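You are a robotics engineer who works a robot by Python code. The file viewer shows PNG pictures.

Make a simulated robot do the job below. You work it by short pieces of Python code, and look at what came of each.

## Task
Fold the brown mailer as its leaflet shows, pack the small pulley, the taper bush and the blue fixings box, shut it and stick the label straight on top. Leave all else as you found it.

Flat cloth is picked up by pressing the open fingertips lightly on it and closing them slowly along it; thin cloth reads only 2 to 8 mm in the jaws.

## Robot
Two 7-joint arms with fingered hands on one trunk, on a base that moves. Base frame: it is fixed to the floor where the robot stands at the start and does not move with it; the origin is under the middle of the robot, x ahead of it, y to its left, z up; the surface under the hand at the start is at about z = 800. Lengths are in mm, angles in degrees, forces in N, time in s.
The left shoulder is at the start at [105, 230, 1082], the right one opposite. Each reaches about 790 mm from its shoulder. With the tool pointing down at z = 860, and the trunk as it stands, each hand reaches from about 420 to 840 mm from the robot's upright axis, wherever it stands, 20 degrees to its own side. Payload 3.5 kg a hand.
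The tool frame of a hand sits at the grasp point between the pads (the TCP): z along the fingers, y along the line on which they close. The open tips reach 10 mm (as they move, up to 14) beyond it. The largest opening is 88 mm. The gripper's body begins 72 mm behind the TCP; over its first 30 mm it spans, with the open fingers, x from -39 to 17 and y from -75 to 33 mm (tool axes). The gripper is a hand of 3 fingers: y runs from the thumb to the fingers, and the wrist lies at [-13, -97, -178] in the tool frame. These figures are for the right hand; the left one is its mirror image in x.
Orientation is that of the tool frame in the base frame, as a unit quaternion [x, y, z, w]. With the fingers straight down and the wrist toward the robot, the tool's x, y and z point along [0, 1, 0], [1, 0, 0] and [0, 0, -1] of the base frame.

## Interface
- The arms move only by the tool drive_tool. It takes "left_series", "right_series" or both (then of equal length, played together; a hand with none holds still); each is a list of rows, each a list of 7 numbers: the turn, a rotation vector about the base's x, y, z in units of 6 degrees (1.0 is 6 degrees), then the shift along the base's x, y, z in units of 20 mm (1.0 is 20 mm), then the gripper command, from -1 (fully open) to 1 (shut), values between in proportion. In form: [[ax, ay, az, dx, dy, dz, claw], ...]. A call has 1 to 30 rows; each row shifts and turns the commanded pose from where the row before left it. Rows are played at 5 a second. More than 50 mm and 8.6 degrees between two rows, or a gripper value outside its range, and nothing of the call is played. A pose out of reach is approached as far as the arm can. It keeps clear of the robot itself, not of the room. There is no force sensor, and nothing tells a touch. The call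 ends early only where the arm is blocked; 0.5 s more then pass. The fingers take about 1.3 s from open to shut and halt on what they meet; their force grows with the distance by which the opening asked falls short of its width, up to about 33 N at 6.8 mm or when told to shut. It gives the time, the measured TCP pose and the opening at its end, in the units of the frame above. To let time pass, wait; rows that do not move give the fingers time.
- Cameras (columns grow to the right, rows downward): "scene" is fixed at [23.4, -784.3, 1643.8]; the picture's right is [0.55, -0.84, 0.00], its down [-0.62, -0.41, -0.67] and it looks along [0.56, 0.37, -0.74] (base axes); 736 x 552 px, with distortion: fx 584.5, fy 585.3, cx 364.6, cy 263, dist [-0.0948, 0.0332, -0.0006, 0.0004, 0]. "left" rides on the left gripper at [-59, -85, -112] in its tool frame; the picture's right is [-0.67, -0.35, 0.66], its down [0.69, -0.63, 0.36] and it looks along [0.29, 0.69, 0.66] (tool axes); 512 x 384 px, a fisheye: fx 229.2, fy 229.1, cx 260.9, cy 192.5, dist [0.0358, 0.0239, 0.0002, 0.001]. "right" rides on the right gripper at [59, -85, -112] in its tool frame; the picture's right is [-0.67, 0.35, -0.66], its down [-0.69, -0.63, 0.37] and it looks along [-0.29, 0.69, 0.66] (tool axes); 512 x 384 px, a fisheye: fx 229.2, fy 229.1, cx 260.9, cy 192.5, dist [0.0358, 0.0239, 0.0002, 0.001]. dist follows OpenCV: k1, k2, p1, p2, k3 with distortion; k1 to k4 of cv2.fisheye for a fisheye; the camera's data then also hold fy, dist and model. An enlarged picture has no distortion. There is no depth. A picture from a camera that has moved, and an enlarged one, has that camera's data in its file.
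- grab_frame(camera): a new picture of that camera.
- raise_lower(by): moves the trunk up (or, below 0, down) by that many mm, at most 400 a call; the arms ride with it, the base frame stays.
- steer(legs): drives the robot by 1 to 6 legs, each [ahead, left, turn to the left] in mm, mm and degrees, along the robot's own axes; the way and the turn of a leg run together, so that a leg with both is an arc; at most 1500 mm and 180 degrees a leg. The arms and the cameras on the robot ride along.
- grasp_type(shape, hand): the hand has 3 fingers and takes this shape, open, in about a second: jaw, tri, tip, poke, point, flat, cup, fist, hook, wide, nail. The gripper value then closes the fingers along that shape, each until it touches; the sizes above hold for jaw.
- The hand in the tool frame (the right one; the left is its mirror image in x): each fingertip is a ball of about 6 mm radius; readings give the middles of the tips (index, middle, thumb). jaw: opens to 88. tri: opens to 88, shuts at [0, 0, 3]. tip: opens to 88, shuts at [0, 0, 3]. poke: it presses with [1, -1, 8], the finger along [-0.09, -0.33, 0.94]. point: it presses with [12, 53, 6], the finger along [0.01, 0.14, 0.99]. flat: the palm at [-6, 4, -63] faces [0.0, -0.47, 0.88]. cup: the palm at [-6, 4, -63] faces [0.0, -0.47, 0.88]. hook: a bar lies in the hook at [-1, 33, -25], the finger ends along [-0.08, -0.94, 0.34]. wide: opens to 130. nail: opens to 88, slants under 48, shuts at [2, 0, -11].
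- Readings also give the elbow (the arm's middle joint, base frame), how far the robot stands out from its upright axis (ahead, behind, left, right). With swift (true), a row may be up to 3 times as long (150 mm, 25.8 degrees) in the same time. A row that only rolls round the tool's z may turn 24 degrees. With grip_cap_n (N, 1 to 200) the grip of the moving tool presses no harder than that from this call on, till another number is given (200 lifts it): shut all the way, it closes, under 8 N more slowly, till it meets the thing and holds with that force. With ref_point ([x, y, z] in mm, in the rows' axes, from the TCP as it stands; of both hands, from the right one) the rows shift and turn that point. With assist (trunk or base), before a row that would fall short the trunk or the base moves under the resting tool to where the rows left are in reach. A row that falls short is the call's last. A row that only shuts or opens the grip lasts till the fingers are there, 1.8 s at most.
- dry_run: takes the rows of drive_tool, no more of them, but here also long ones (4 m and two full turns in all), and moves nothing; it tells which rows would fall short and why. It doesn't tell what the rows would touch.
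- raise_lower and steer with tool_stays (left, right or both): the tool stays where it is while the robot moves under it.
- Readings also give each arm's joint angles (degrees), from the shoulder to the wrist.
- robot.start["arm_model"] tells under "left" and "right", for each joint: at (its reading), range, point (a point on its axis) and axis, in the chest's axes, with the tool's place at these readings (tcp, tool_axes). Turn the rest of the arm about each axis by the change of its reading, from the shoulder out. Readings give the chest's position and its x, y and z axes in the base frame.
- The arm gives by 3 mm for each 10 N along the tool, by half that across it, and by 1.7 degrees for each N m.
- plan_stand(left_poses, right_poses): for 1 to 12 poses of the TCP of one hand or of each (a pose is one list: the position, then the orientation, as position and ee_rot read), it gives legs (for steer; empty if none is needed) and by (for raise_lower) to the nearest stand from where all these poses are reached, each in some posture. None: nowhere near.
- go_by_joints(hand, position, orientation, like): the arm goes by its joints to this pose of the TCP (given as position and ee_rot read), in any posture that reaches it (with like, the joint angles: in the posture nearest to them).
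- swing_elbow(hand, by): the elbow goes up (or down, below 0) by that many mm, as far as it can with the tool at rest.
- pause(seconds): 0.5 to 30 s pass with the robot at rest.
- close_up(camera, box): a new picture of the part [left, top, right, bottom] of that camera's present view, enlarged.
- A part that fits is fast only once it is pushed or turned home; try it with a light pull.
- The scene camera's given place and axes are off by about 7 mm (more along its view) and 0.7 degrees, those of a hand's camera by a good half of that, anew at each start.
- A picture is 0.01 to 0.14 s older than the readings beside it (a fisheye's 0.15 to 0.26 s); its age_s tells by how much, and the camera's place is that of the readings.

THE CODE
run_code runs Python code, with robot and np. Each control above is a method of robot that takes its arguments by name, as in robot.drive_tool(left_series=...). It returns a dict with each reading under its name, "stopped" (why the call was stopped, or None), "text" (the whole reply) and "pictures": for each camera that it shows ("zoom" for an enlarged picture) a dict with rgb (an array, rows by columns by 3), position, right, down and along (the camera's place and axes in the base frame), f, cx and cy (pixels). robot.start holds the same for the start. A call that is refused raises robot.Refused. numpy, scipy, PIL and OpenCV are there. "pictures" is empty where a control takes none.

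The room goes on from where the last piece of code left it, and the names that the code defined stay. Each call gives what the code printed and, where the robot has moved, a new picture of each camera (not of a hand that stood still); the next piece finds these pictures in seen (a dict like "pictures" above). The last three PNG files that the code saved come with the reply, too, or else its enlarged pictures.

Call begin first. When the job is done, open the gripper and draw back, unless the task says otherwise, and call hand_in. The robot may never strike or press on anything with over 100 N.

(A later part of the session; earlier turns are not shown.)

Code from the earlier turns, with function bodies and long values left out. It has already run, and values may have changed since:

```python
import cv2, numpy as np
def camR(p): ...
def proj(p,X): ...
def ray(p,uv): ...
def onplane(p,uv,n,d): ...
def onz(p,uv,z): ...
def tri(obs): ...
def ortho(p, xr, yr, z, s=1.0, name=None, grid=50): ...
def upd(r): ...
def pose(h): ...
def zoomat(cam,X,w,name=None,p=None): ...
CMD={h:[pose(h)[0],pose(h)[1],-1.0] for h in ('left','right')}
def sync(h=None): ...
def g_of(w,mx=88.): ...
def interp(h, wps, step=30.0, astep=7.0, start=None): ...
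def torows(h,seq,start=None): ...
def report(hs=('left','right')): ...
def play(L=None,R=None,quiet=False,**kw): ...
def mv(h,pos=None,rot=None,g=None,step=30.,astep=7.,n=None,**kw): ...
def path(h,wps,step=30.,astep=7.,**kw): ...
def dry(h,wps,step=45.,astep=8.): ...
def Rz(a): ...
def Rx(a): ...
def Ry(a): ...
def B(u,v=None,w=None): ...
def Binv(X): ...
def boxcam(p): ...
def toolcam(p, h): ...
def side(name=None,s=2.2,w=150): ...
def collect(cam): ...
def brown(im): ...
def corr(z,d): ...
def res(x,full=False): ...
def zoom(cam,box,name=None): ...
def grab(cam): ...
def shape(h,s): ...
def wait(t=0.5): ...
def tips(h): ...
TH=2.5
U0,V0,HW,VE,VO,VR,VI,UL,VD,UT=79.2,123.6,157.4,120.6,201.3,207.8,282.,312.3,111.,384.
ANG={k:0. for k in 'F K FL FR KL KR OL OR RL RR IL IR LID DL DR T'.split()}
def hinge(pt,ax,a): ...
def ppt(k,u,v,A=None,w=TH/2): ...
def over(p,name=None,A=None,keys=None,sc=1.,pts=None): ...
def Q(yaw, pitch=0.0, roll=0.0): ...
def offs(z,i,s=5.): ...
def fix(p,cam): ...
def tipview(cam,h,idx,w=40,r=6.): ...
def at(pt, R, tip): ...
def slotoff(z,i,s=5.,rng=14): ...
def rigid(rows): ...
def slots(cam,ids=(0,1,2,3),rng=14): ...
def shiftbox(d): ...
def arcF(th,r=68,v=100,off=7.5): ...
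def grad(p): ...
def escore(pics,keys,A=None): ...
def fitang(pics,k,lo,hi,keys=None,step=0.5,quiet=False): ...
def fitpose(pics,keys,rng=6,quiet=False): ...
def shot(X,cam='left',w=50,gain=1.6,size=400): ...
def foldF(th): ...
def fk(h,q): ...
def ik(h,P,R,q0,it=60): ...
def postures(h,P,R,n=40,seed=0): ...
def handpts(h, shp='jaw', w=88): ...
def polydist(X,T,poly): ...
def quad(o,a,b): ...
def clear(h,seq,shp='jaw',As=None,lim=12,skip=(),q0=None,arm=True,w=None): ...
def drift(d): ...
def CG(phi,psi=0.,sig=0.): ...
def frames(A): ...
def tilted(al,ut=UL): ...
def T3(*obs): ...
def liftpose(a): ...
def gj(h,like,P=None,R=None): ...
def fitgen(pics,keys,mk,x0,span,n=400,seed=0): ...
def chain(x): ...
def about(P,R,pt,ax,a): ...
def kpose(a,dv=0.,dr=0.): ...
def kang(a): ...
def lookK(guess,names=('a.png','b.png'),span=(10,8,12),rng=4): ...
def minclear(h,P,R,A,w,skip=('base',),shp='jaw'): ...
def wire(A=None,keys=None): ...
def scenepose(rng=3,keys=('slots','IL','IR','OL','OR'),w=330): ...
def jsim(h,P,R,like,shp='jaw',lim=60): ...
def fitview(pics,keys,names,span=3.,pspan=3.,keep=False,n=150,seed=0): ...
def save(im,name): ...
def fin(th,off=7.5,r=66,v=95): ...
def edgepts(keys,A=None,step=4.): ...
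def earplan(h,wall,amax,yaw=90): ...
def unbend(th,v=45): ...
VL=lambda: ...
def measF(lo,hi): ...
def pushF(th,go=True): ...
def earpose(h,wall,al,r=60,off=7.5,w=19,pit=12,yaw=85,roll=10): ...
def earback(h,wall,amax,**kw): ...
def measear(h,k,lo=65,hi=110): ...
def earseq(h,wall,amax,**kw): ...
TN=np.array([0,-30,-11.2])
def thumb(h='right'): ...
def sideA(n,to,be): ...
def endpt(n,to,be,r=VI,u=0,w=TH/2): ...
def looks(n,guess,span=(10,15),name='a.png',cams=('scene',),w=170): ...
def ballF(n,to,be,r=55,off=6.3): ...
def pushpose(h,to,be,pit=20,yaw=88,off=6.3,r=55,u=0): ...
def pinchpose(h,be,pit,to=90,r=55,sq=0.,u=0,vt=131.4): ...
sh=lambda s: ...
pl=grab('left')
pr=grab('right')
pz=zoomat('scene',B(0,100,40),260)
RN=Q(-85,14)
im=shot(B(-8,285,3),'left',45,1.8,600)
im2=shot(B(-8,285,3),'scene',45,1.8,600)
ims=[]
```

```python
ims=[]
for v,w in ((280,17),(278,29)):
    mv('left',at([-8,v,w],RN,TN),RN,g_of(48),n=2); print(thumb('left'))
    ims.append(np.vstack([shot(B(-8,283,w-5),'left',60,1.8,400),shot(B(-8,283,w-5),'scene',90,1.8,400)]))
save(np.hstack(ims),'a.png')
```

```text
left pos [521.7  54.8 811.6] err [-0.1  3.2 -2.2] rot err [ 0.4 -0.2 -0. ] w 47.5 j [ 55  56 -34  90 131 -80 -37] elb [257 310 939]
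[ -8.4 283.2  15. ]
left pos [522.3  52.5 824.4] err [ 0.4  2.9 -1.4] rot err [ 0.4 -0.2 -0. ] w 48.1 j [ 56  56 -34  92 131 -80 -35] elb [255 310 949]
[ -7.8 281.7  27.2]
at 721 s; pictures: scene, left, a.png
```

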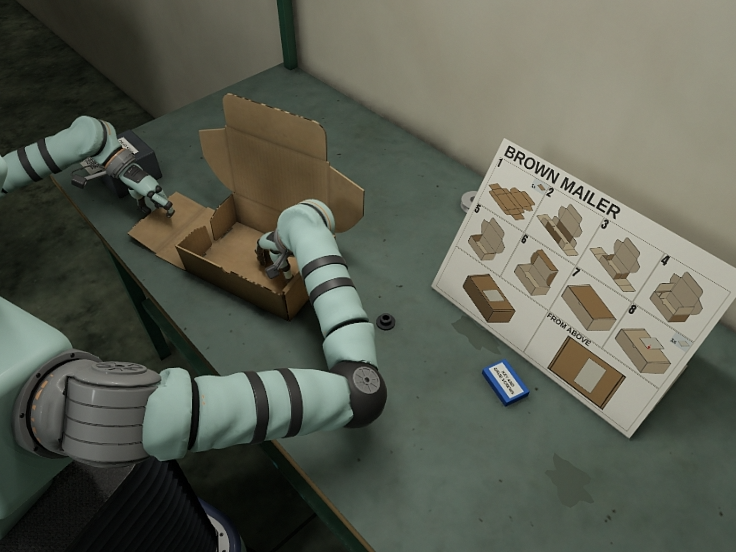

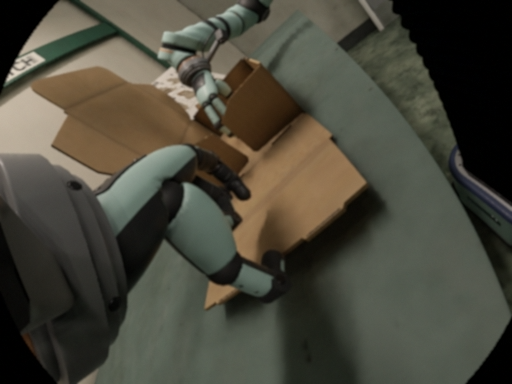

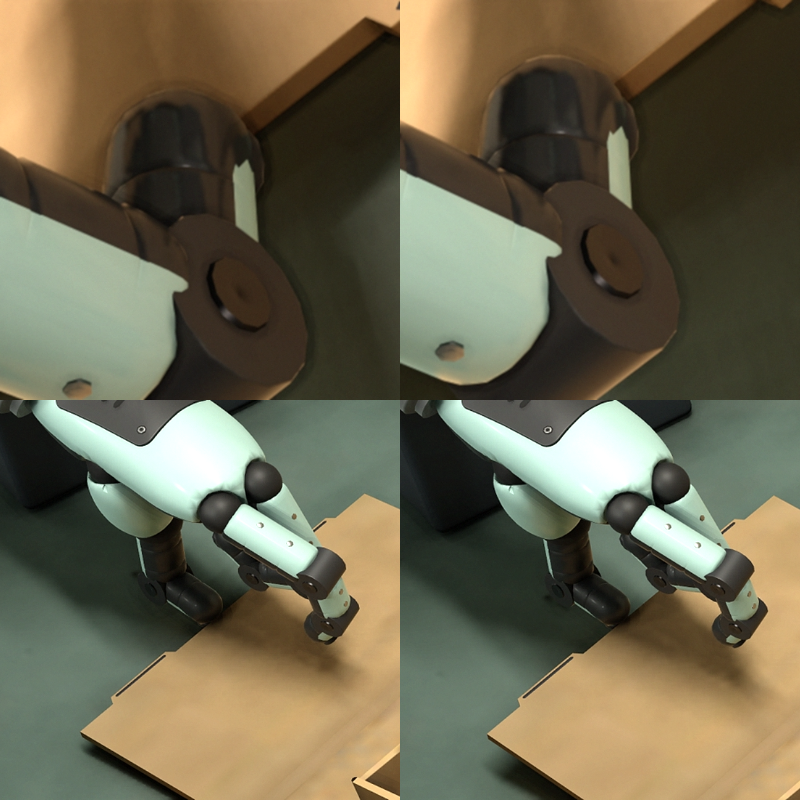

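```python
pz=zoomat('scene',B(0,60,40),260); pl=grab('left'); pr=grab('right')
ANG.update(sideA('L',1,16)); ANG['F']=88
A,ims=fitview([pz],['base','F','OL','IL','RL','K'],['OL','RL','IL','F'],span=5,pspan=5)
save(ims[0],'a.png')
A,ims=fitview([pl],['F','OL','IL','RL','FL','KL'],['OL','RL','IL'],span=5,pspan=5)
save(ims[0],'b.png')
for s_ in [(1,16),(1,22),(3,30),(5,38),(8,45),(12,52),(17,57),(23,60),(30,62),(37,62),(45,62)]: print(s_,np.round(endpt('L',*s_),1))
```

```text
view fit: shift [ 3.  -6.   0.1] turn 1.03 {'OL': 0.9, 'RL': 2.3, 'IL': 9.7, 'F': 84.7} score 352
view fit: shift [-3.6 -2.5  0.2] turn -0.67 {'OL': 6.2, 'RL': 3.4, 'IL': 2.5} score 235
(1, 16) [  0.  278.7  25.3]
(1, 22) [  0.  275.9  32.9]
(3, 30) [  0.  269.6  47.7]
(5, 38) [  0.  261.2  61.3]
(8, 45) [  0.  250.8  74.6]
(12, 52) [  0.  237.3  88.1]
(17, 57) [  0.  222.9  99.9]
(23, 60) [  0.  208.1 110.4]
(30, 62) [  0.  191.5 119.9]
(37, 62) [  0.  176.5 127.3]
(45, 62) [  0.  158.4 133.5]
at 721 s; pictures: a.png, b.png
```

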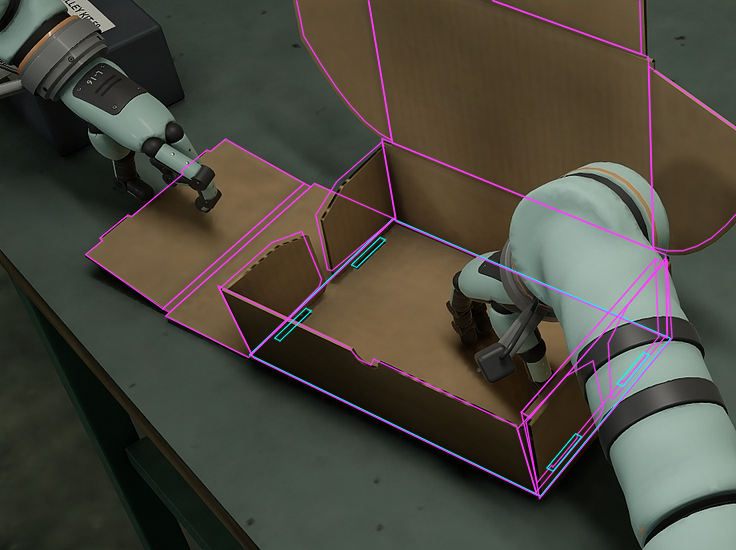

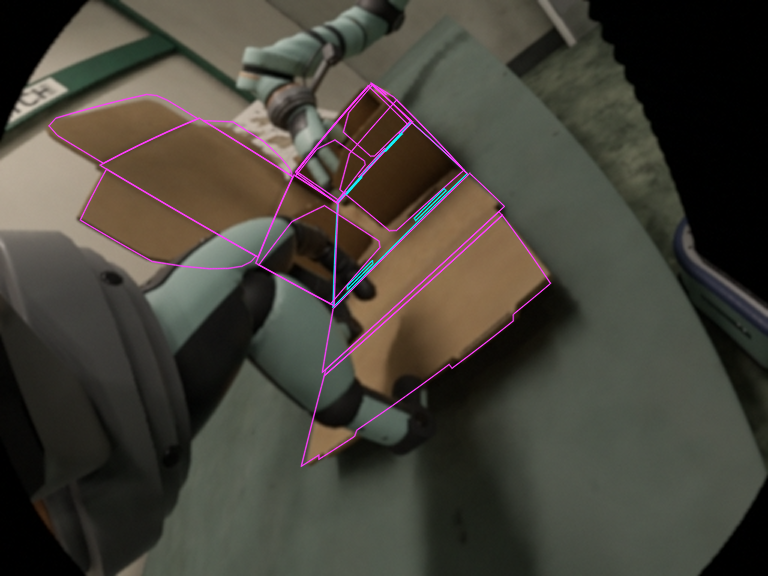

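```python
OFFL=np.array([-8,-3,5.5])
ims=[]
for grp in ([(1,22),(3,30),(5,38)],[(8,45),(12,52),(17,57)]):
    path('left',[(at(endpt('L',*s_)+OFFL,RN,TN),RN,g_of(48)) for s_ in grp],step=10)
    print(thumb('left')); X=B(endpt('L',*grp[-1]))
    ims.append(np.vstack([shot(X,'left',60,1.8,400),shot(X,'scene',120,1.8,400)]))
save(np.hstack(ims),'a.png')
```

```text
left pos [520.2  32.6 860.7] err [-2.3  2.8 -2.9] rot err [ 0.4 -0.2 -0. ] w 47.7 j [ 60  57 -35  94 132 -80 -28] elb [270 311 964]
[ -9.5 261.6  64.1]
left pos [521.5  -9.2 899.9] err [-2.2 -0.8 -2.3] rot err [ 0.4 -0.1 -0.1] w 48.0 j [ 67  55 -37  96 130 -79 -20] elb [293 292 980]
[-10.1 219.1 102.7]
at 724 s; pictures: scene, left, a.png
```

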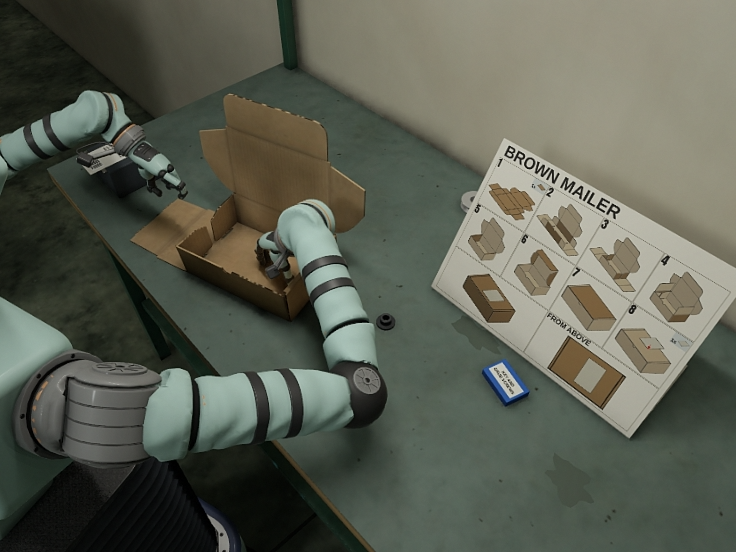

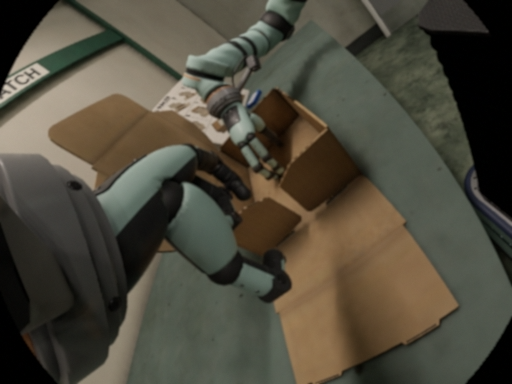

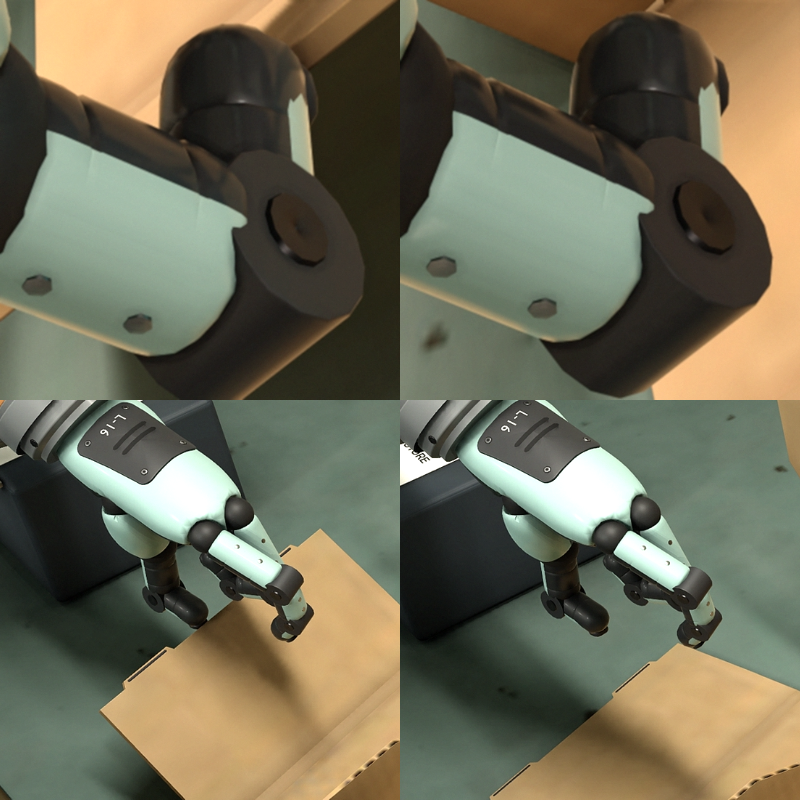

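```python
pz=zoomat('scene',B(0,60,40),260); pl=grab('left'); pr=grab('right')
ANG.update(sideA('L',3,6)); ANG['F']=86
A,ims=fitview([pz],['base','F','OL','IL','RL','K'],['OL','RL','IL','F'],span=5,pspan=6)
save(ims[0],'a.png')
A,ims=fitview([pl],['F','OL','IL','RL','FL','KL'],['OL','RL','IL'],span=5,pspan=6)
save(ims[0],'b.png')
A,ims=fitview([pr],['base','F','K','FL','KL'],['F','K','FL','KL'],span=4,pspan=6)
save(ims[0],'c.png')
```

```text
view fit: shift [  1.6 -10.5   0.2] turn 1.47 {'OL': -2.2, 'RL': 0.5, 'IL': 5.9, 'F': 84.9} score 350
view fit: shift [ 2.4 -9.  -0.4] turn 1.49 {'OL': 1.6, 'RL': -1.5, 'IL': 2.5} score 291
view fit: shift [ 4.5  2.6 -0.7] turn 1.21 {'F': 83.5, 'K': 85.7, 'FL': 99.3, 'KL': 92.3} score 348
at 724 s; pictures: a.png, b.png, c.png
```

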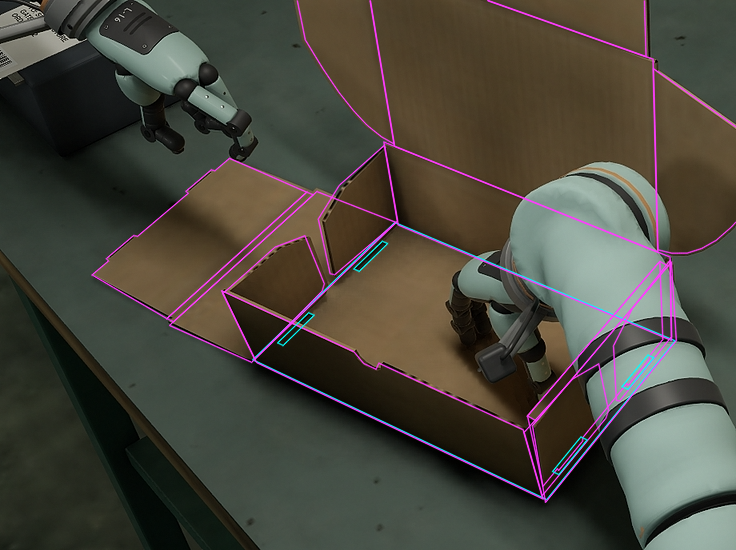

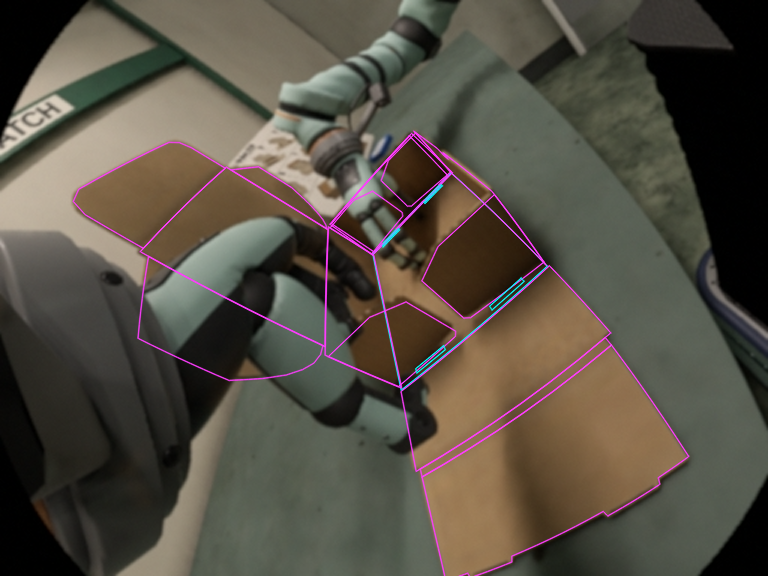

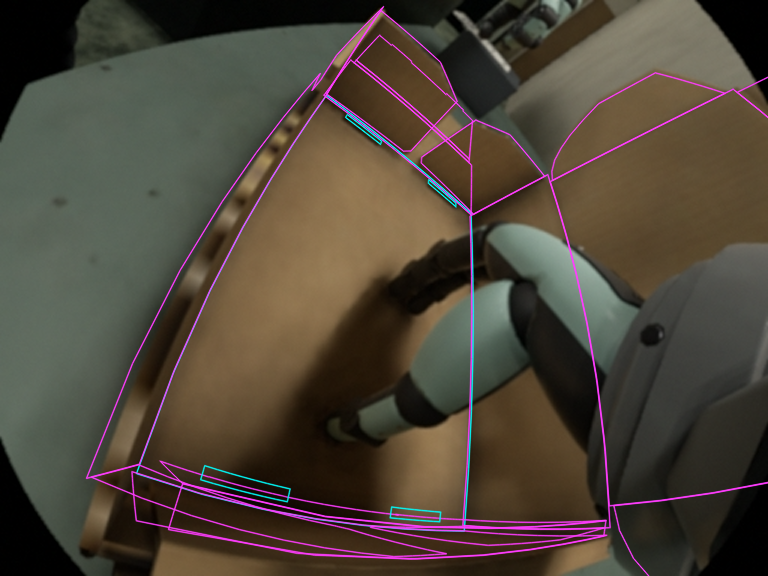

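```python
report()
print(np.round(Binv(tips('right')),1)); print(np.round(Binv(CMD['right'][0]),1))
im=shot(B(5,-42,10),'scene',90,2.2,600); im2=shot(B(5,-42,5),'left',90,2.2,600); save(np.hstack([im,im2]),'a.png')
```

```text
left pos [521.5  -9.2 899.9] err [-2.2 -0.8 -2.3] rot err [ 0.4 -0.1 -0.1] w 48.0 j [ 67  55 -37  96 130 -79 -20] elb [293 292 980]
right pos [ 538.5 -239.9  813.9] err [-3.   1.2  7. ] rot err [ 0.3 -0.   0.3] w 69.7 j [ 58  52 -37 102 105 -81   0] elb [ 339 -549  941]
[[  9.4  -4.    9.8]
 [ 21.7  -7.3   9.4]
 [ -8.9 -83.2   9.9]]
[  5.6 -44.9   6.5]
at 724 s; pictures: a.png
```

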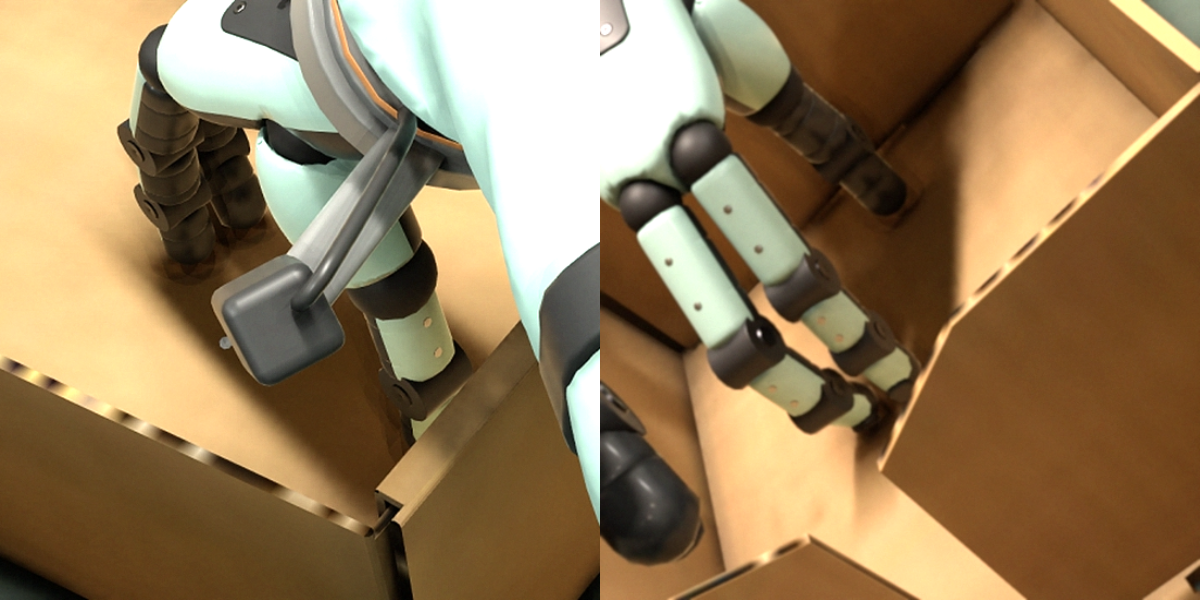

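```python
shiftbox([2,-10,1.48]); ANG.update(sideA('L',0,1)); ANG['F']=85; ANG['FL']=97; ANG['KL']=91
RN=Q(-85,14)
path('left',[(at([-8,280,80],RN,TN),RN,g_of(48)),(at([-8,298,40],RN,TN),RN,g_of(48)),(at([-8,297,20],RN,TN),RN,g_of(48))],step=25)
mv('left',at([-8,294,9.4],RN,TN),RN,g_of(48),n=2); print(thumb('left'))
pl=grab('left'); over(pl,'b.png',sc=2)
im=shot(B(-8,285,3),'left',45,1.8,600); im2=shot(B(-8,285,3),'scene',45,1.8,600); save(np.hstack([im,im2]),'a.png')
```

```text
left pos [514.5  57.8 814.7] err [-2.3 -0.5 -2.1] rot err [ 0.1 -0.  -0.1] w 48.0 j [ 53  57 -33  93 130 -78 -35] elb [246 315 941]
left pos [515.5  54.8 804.1] err [-1.5 -0.5 -2.1] rot err [ 0.2 -0.2 -0.2] w 48.0 j [ 52  56 -33  92 129 -78 -36] elb [245 314 934]
[ -9.4 293.6   6.8]
at 727 s; pictures: scene, left, b.png, a.png
```

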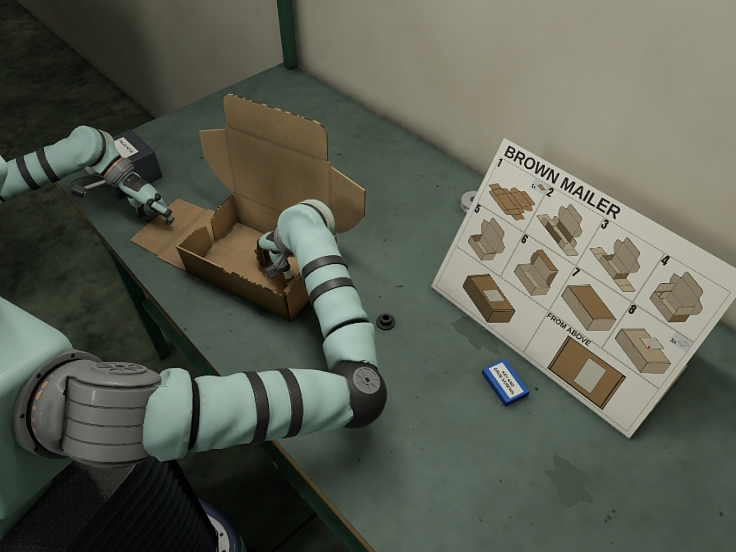

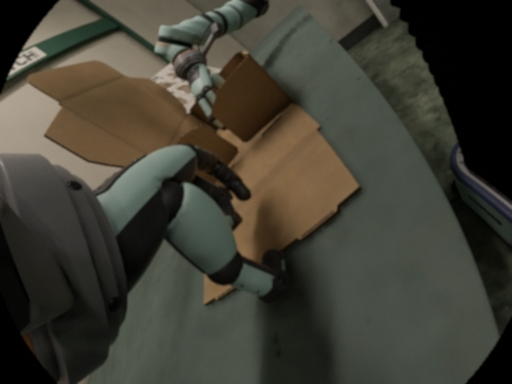

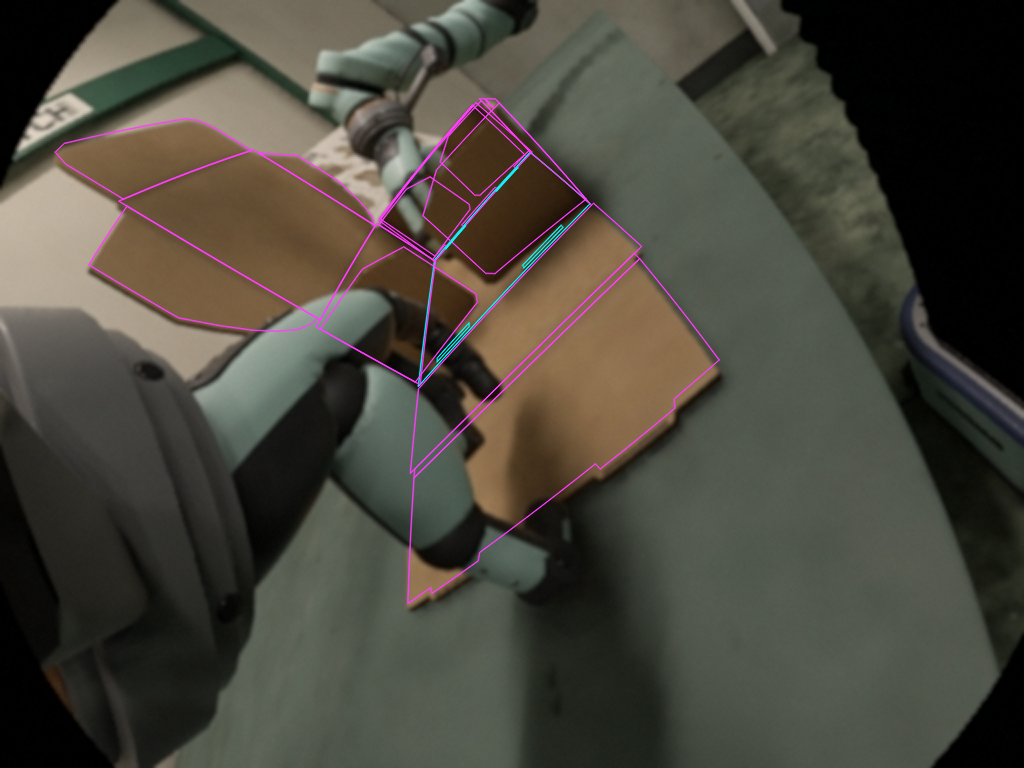

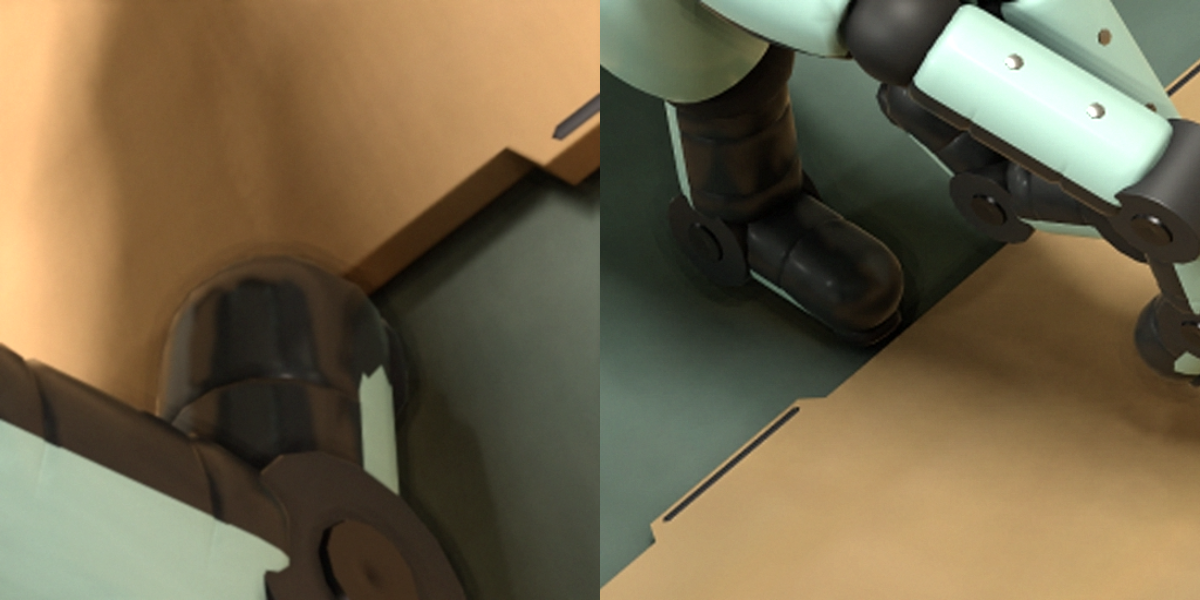

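```python
ims=[]
mv('left',at([-8,285,9.2],RN,TN),RN,g_of(48),n=3); print(thumb('left'))
path('left',[(at([-8,v,w],RN,TN),RN,g_of(48)) for v,w in ((284,17),(281.5,29))],step=7); print(thumb('left'))
X=B(-8,280,22); ims.append(np.vstack([shot(X,'left',60,1.8,400),shot(X,'scene',120,1.8,400)]))
save(np.hstack(ims),'a.png')
```

```text
left pos [518.4  48.2 806.3] err [0.9 1.9 0.3] rot err [ 0.4 -0.2  0. ] w 48.5 j [ 53  55 -34  92 128 -77 -35] elb [252 310 937]
[ -8.4 288.9   9. ]
left pos [516.5  44.5 822.7] err [-1.2  1.7 -3.1] rot err [ 0.4 -0.2  0. ] w 48.2 j [ 55  56 -34  94 129 -78 -33] elb [252 315 938]
[ -8.1 283.5  25.8]
at 729 s; pictures: scene, left, a.png
```

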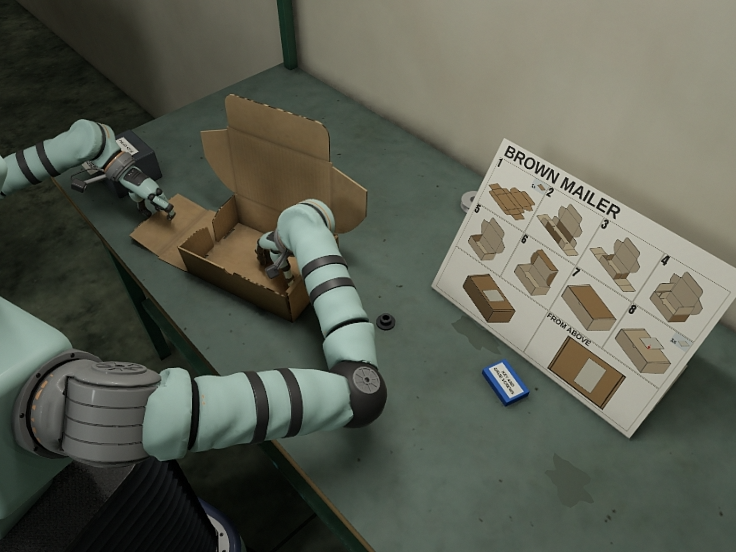

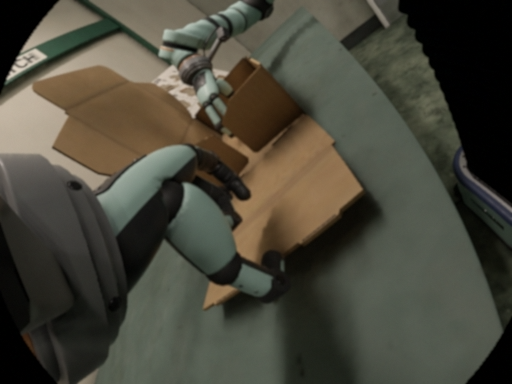

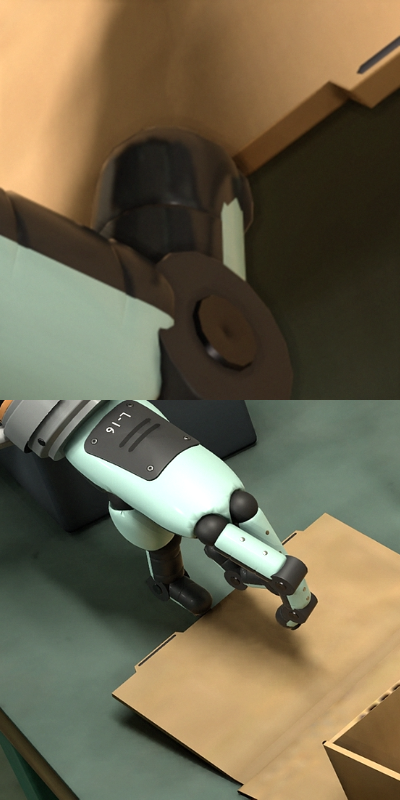

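```python
def track(guess,keep=True,name=None,span=6):
    pz=zoomat('scene',B(0,60,40),260); ANG.update(sideA('L',*guess))
    A,ims=fitview([pz],['base','F','OL','IL','RL','K'],['OL','RL','IL'],span=span,pspan=4,keep=keep)
    if name: save(ims[0],name)
    return ims[0]
i1=track((1,14))
print(thumb('left'))
OFFL=np.array([-8,1.5,5.5])
path('left',[(at(endpt('L',*s_)+OFFL,RN,TN),RN,g_of(48)) for s_ in [(1,22),(3,30),(5,38)]],step=10); print(thumb('left'))
i2=track((5,38)); print(thumb('left'))
save(np.vstack([i1,i2]),'a.png')
```

```text
view fit: shift [ 0.4 -2.4  0.6] turn -0.05 {'OL': 0.3, 'RL': 9.0, 'IL': 2.0} score 345
[ -8.8 285.8  25.8]
left pos [519.1  23.2 860.7] err [-0.4  1.5 -2.9] rot err [ 0.2 -0.3 -0.1] w 47.7 j [ 60  57 -35  96 129 -78 -26] elb [269 310 958]
[ -8.6 264.7  63.6]
view fit: shift [-1.  -4.3 -0. ] turn 0.68 {'OL': -0.9, 'RL': 17.0, 'IL': 10.1} score 311
[ -4.5 269.1  63.6]
at 731 s; pictures: scene, left, a.png
```

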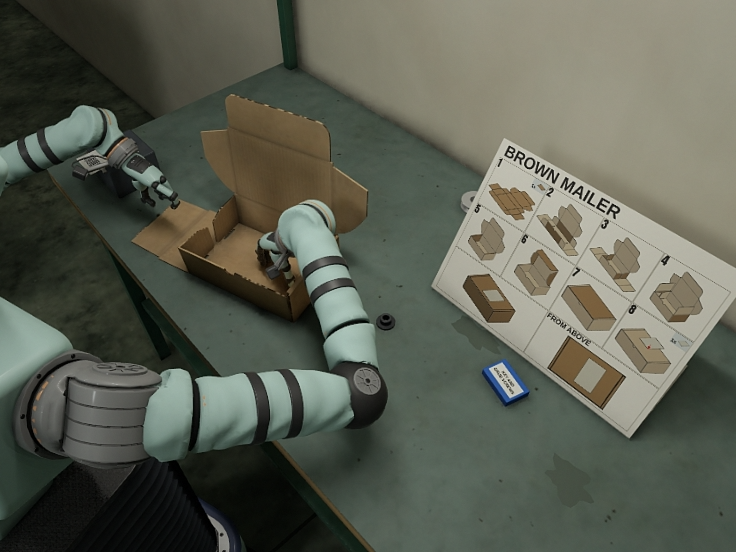

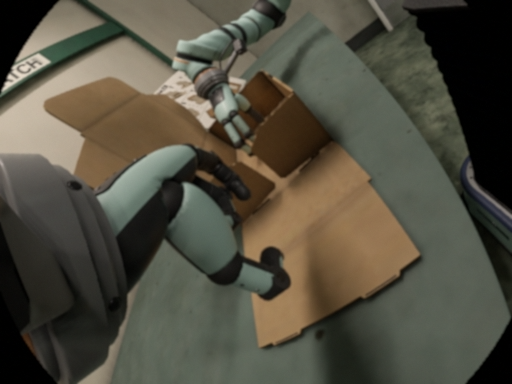

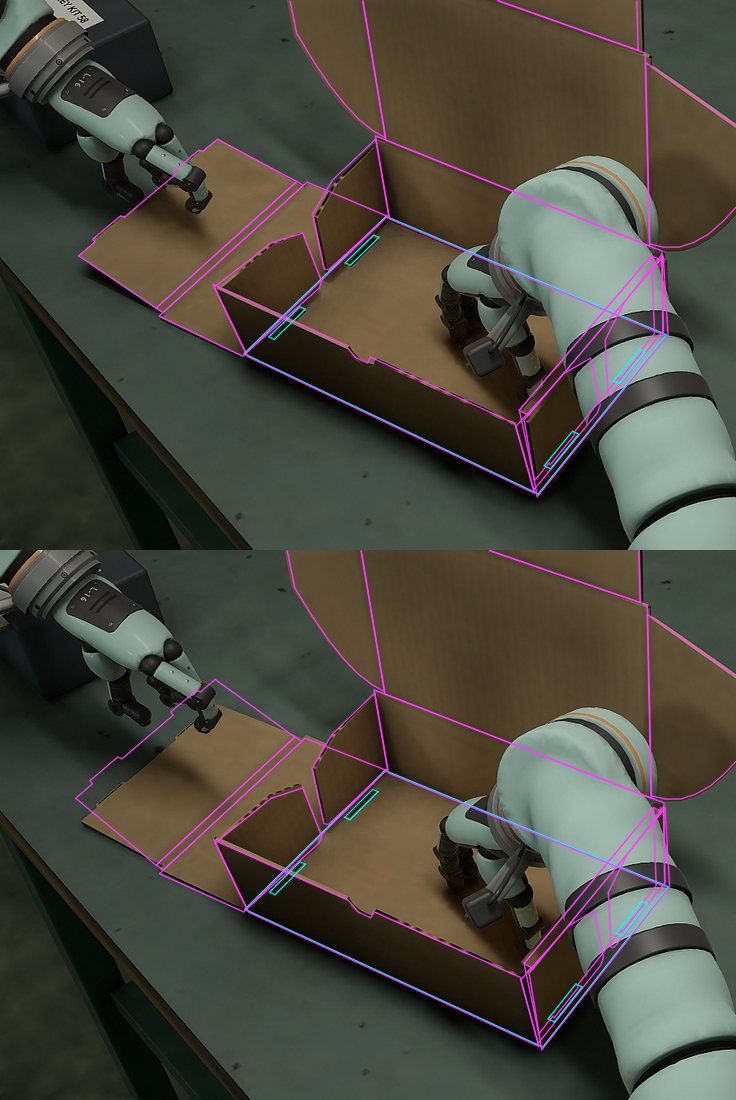

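```python
ANG.update(sideA('L',0,1))
RH=Q(72)
P0=CMD['right'][0].copy(); R0=CMD['right'][1]
mv('right',P0+[0,0,16],R0,n=2); print(np.round(Binv(tips('right')),1))
mv('right',B(5,-20,22),RH,n=3); print(np.round(Binv(tips('right')),1))
for w in (14,11,8,5):
    mv('right',B(5,-20,w),RH,n=1); print(w,np.round(Binv(tips('right'))[:,2],1))
```

```text
right pos [ 539.5 -240.6  824.9] err [-2.   0.5  2. ] rot err [-0.6  0.5  0.2] w 69.6 j [ 60  53 -38 102 106 -82   2] elb [ 343 -550  949]
[[  9.2  11.5  20.1]
 [ 23.6   7.9  19.7]
 [-12.1 -66.9  21.6]]
right pos [ 542.2 -231.8  824.8] err [-0.8  0.8  2.4] rot err [-0.7  0.6  0.1] w 69.2 j [ 62  52 -38 101 106 -83   2] elb [ 348 -542  949]
[[ 12.   20.2  19.9]
 [ 26.   15.   19.4]
 [ -8.5 -58.5  21.6]]
right pos [ 542.5 -232.9  815.1] err [-0.5 -0.3  0.7] rot err [-0.5  0.5  0.1] w 69.2 j [ 61  52 -38 101 105 -82   2] elb [ 346 -544  947]
14 [10.4  9.8 11.8]
right pos [ 542.4 -232.9  814.3] err [-0.6 -0.3  2.9] rot err [-0.5  0.5  0.1] w 69.0 j [ 60  51 -38 101 105 -82   1] elb [ 344 -540  944]
11 [ 9.6  9.7 11. ]
right pos [ 542.7 -232.8  812.8] err [-0.3 -0.2  4.4] rot err [-0.4  0.4  0.1] w 68.6 j [ 60  51 -38 101 105 -81   1] elb [ 342 -542  941]
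8 [8.2 9.4 9.4]
right pos [ 542.3 -232.5  812.1] err [-0.7  0.1  6.7] rot err [0.2 0.1 0. ] w 67.9 j [ 60  51 -38 101 104 -81   0] elb [ 343 -544  938]
5 [8.  9.3 8.1]
at 735 s; pictures: scene, right
```

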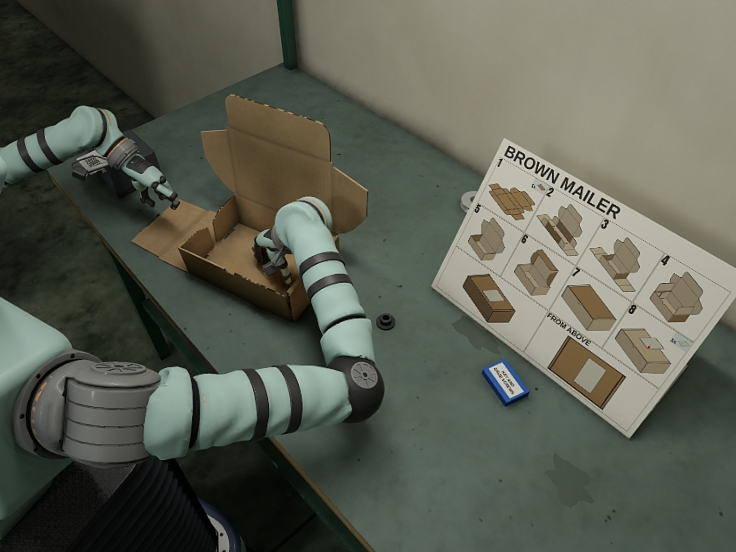

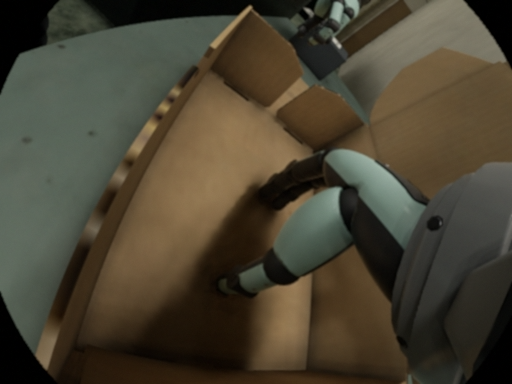

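```python
mv('right',B(5,-20,20),RH,n=2,quiet=True); mv('right',B(5,-38,20),RH,n=2); mv('right',B(5,-38,0),RH,n=4); print(np.round(Binv(tips('right')),1))
path('left',[(at([-8,298,40],RN,TN),RN,g_of(48)),(at([-8,297,20],RN,TN),RN,g_of(48))],step=25)
i1=track((0,1),span=2); ANG.update(sideA('L',0,1))
RN=Q(-85,14)
mv('left',at([-8,294,9.0],RN,TN),RN,g_of(48),n=3); print(thumb('left'))
im=shot(B(-8,285,3),'left',45,1.8,552); save(np.hstack([im,i1]),'a.png')
```

```text
right pos [ 543.1 -251.1  821. ] err [-1.1 -0.5  0.6] rot err [-0.5  0.5  0.1] w 69.8 j [ 60  54 -37 101 108 -82   0] elb [ 340 -556  949]
right pos [ 543.9 -249.7  811.9] err [-0.3  0.9 11.5] rot err [0.2 0.1 0.1] w 68.5 j [ 58  53 -36 100 106 -82  -2] elb [ 337 -552  939]
[[ 12.    2.7   7.3]
 [ 25.4  -2.3   9.3]
 [ -7.9 -76.4   7.9]]
left pos [514.4  51.8 815.4] err [ 1.   0.5 -1.4] rot err [ 0.2 -0.3 -0.2] w 47.7 j [ 53  57 -33  93 129 -78 -34] elb [247 314 942]
view fit: shift [ 0.5  1.4 -0.3] turn -0.32 {'OL': 1.2, 'RL': -0.0, 'IL': 0.4} score 351
left pos [515.2  49.8 802.9] err [-0.6 -0.1 -2.9] rot err [ 0.1 -0.2  0.1] w 47.7 j [ 52  56 -33  93 128 -77 -35] elb [244 313 930]
[ -9.  294.4   5.7]
Traceback (most recent call last):
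  File "code115", line 6, in <module>
    im=shot(B(-8,285,3),'left',45,1.8,552); save(np.hstack([im,i1]),'a.png')
                                                 ~~~~~~~~~^^^^^^^^^
ValueError: all the input array dimensions except for the concatenation axis must match exactly, but along dimension 0, the array at index 0 has size 552 and the array at index 1 has size 550
at 740 s; pictures: scene, right, left, 1304_zoom.png, 1307_zoom.png
```

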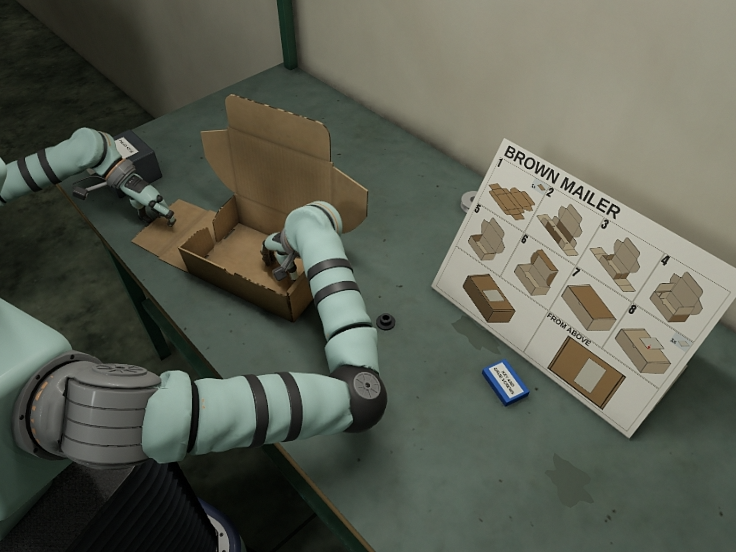

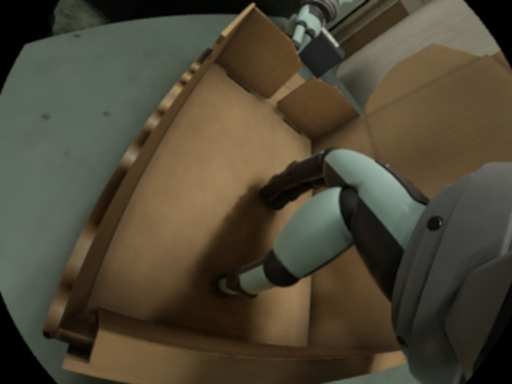

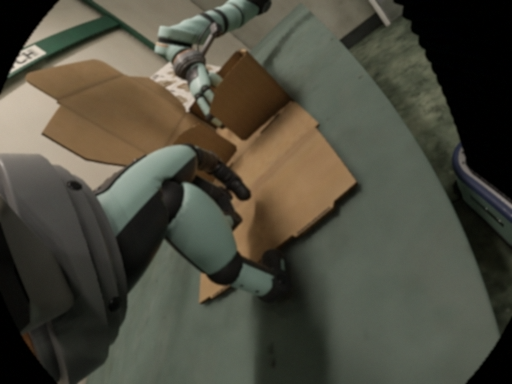

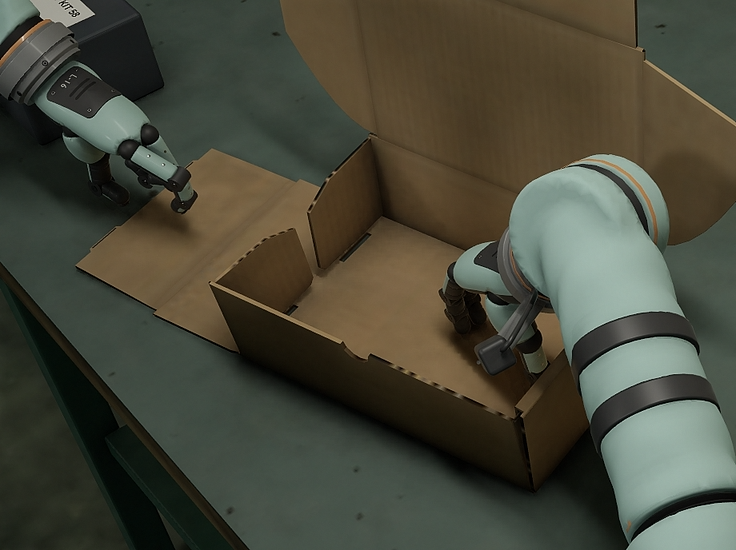

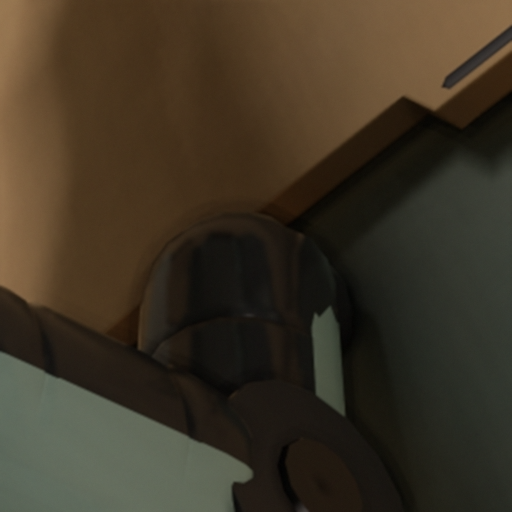

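```python
mv('left',at([-8,284.5,8.5],RN,TN),RN,g_of(48),n=3); print(thumb('left'))
ims=[]
X=B(-8,283,3); ims.append(np.vstack([shot(X,'left',45,1.8,400),shot(X,'scene',45,1.8,400)]))
path('left',[(at([-8,v,w],RN,TN),RN,g_of(48)) for v,w in ((283,17),(279,29))],step=7); print(thumb('left'))
X=B(-8,278,22); ims.append(np.vstack([shot(X,'left',45,1.8,400),shot(X,'scene',45,1.8,400)]))
i1=track((1,14))
OFFL=np.array([-8,-2.5,5.5])
path('left',[(at(endpt('L',*s_)+OFFL,RN,TN),RN,g_of(48)) for s_ in [(1,22),(2,32)]],step=10); print(thumb('left'))
X=B(endpt('L',2,32)); ims.append(np.vstack([shot(X,'left',45,1.8,400),shot(X,'scene',45,1.8,400)]))
i2=track((2,30)); print(thumb('left'))
save(np.hstack(ims),'a.png'); save(i2,'b.png')
```

```text
left pos [514.7  44.8 803.8] err [-1.7  4.4 -1.5] rot err [ 0.2 -0.3  0.1] w 48.5 j [ 53  55 -34  93 127 -76 -34] elb [252 310 932]
[-10.3 290.9   6.2]
left pos [516.2  39.1 824.8] err [-0.5  4.1 -1. ] rot err [ 0.3 -0.3  0.1] w 47.5 j [ 55  56 -34  95 127 -77 -31] elb [258 312 944]
[ -8.6 282.8  28.3]
view fit: shift [ 0.  -2.3 -0.5] turn 0.3 {'OL': -0.0, 'RL': 9.3, 'IL': 9.1} score 351
left pos [515.4  24.3 850.5] err [-0.9  4.3  0.7] rot err [ 0.4 -0.3  0.2] w 48.3 j [ 58  56 -35  97 127 -77 -26] elb [264 313 956]
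[ -9.  270.8  54.1]
view fit: shift [-2.  -3.1  0.1] turn -0.42 {'OL': 0.3, 'RL': 31.1, 'IL': 6.6} score 363
[ -9.1 273.8  54.1]
at 744 s; pictures: scene, left, a.png, b.png
```

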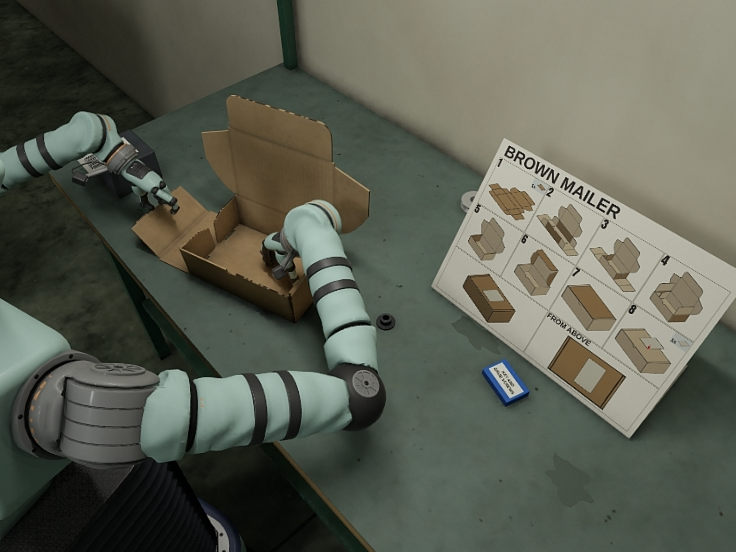

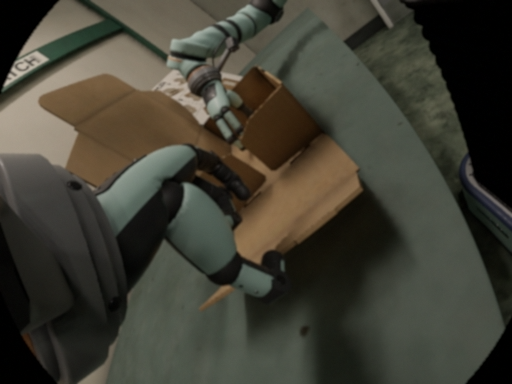

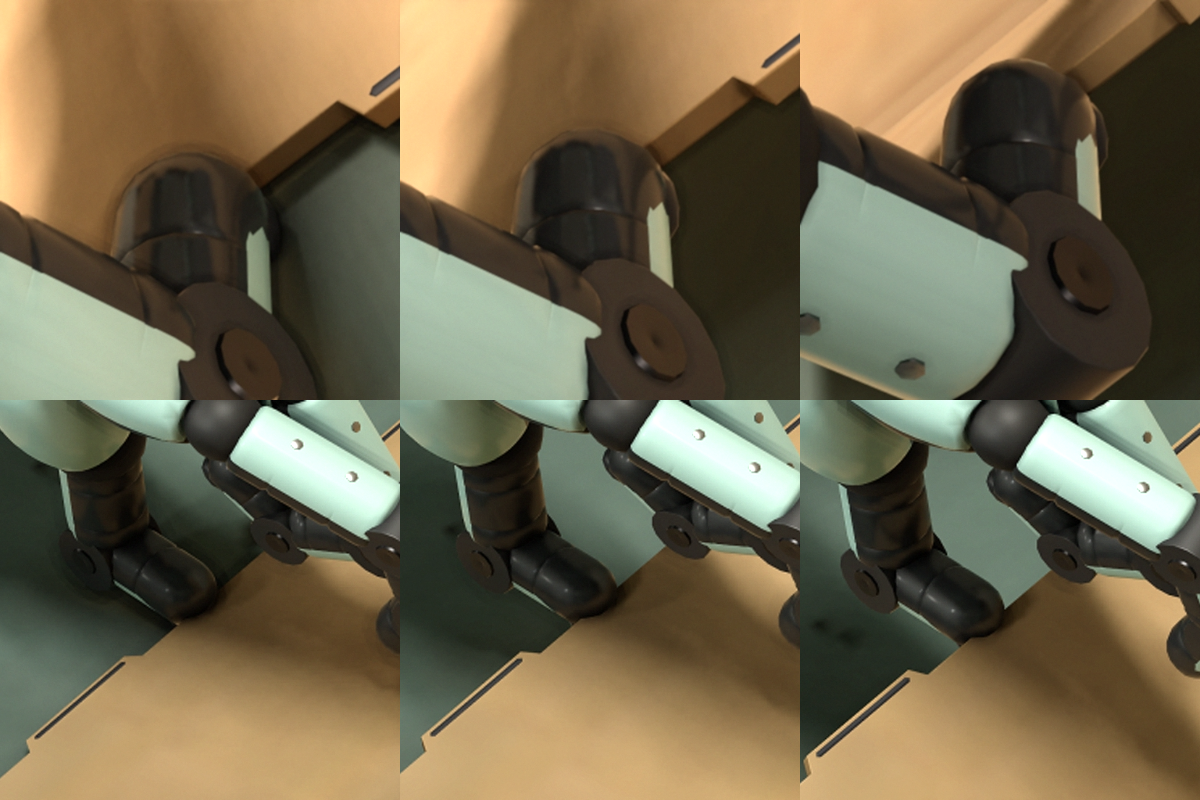

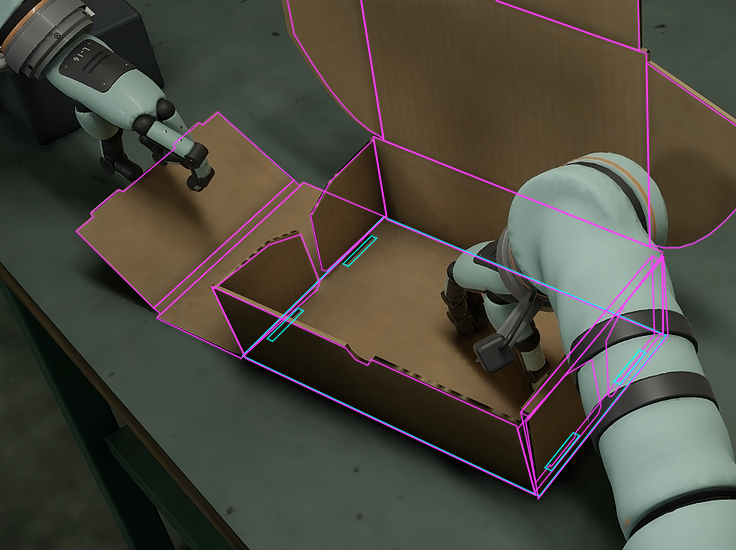

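```python
OFFL=np.array([-9,3.5,5.5]); ims=[]
for grp in ([(0.5,45),(1.5,52),(3,60)],[(7,66),(13,70),(20,72)]):
    path('left',[(at(endpt('L',*s_)+OFFL,RN,TN),RN,g_of(48)) for s_ in grp],step=12); print(thumb('left'))
    X=B(endpt('L',*grp[-1])); ims.append(np.vstack([shot(X,'left',45,1.8,400),shot(X,'scene',60,1.8,400)]))
    i2=track(grp[-1]); print(thumb('left'),np.round(endpt('L',ANG['OL'],ANG['RL']+ANG['IL']),1))
    if ANG['RL']+ANG['IL']<grp[-1][1]-15: break
save(np.hstack(ims),'a.png'); save(i2,'b.png')
```

```text
left pos [514.4  -4.2 875.7] err [-2.4  1.5 -1.6] rot err [ 0.2 -0.3  0.1] w 47.5 j [ 63  55 -36  99 126 -76 -20] elb [281 298 962]
[-12.7 245.1  79.1]
view fit: shift [ 0.4 -0.4 -0.4] turn 0.26 {'OL': 2.7, 'RL': 35.0, 'IL': 29.8} score 400
[-12.  245.6  79.1] [  0.  235.   77.2]
left pos [517.4 -48.2 906.8] err [-1.5  0.5 -2.9] rot err [ 0.1 -0.2  0.2] w 48.3 j [ 70  52 -39 100 123 -76 -13] elb [308 279 979]
[-10.6 202.4 109.7]
view fit: shift [ 0.2  0.3 -0.6] turn -0.01 {'OL': 20.7, 'RL': 34.8, 'IL': 41.8} score 414
[-10.9 202.1 109.7] [  0.  190.2 107.8]
at 747 s; pictures: scene, left, a.png, b.png
```

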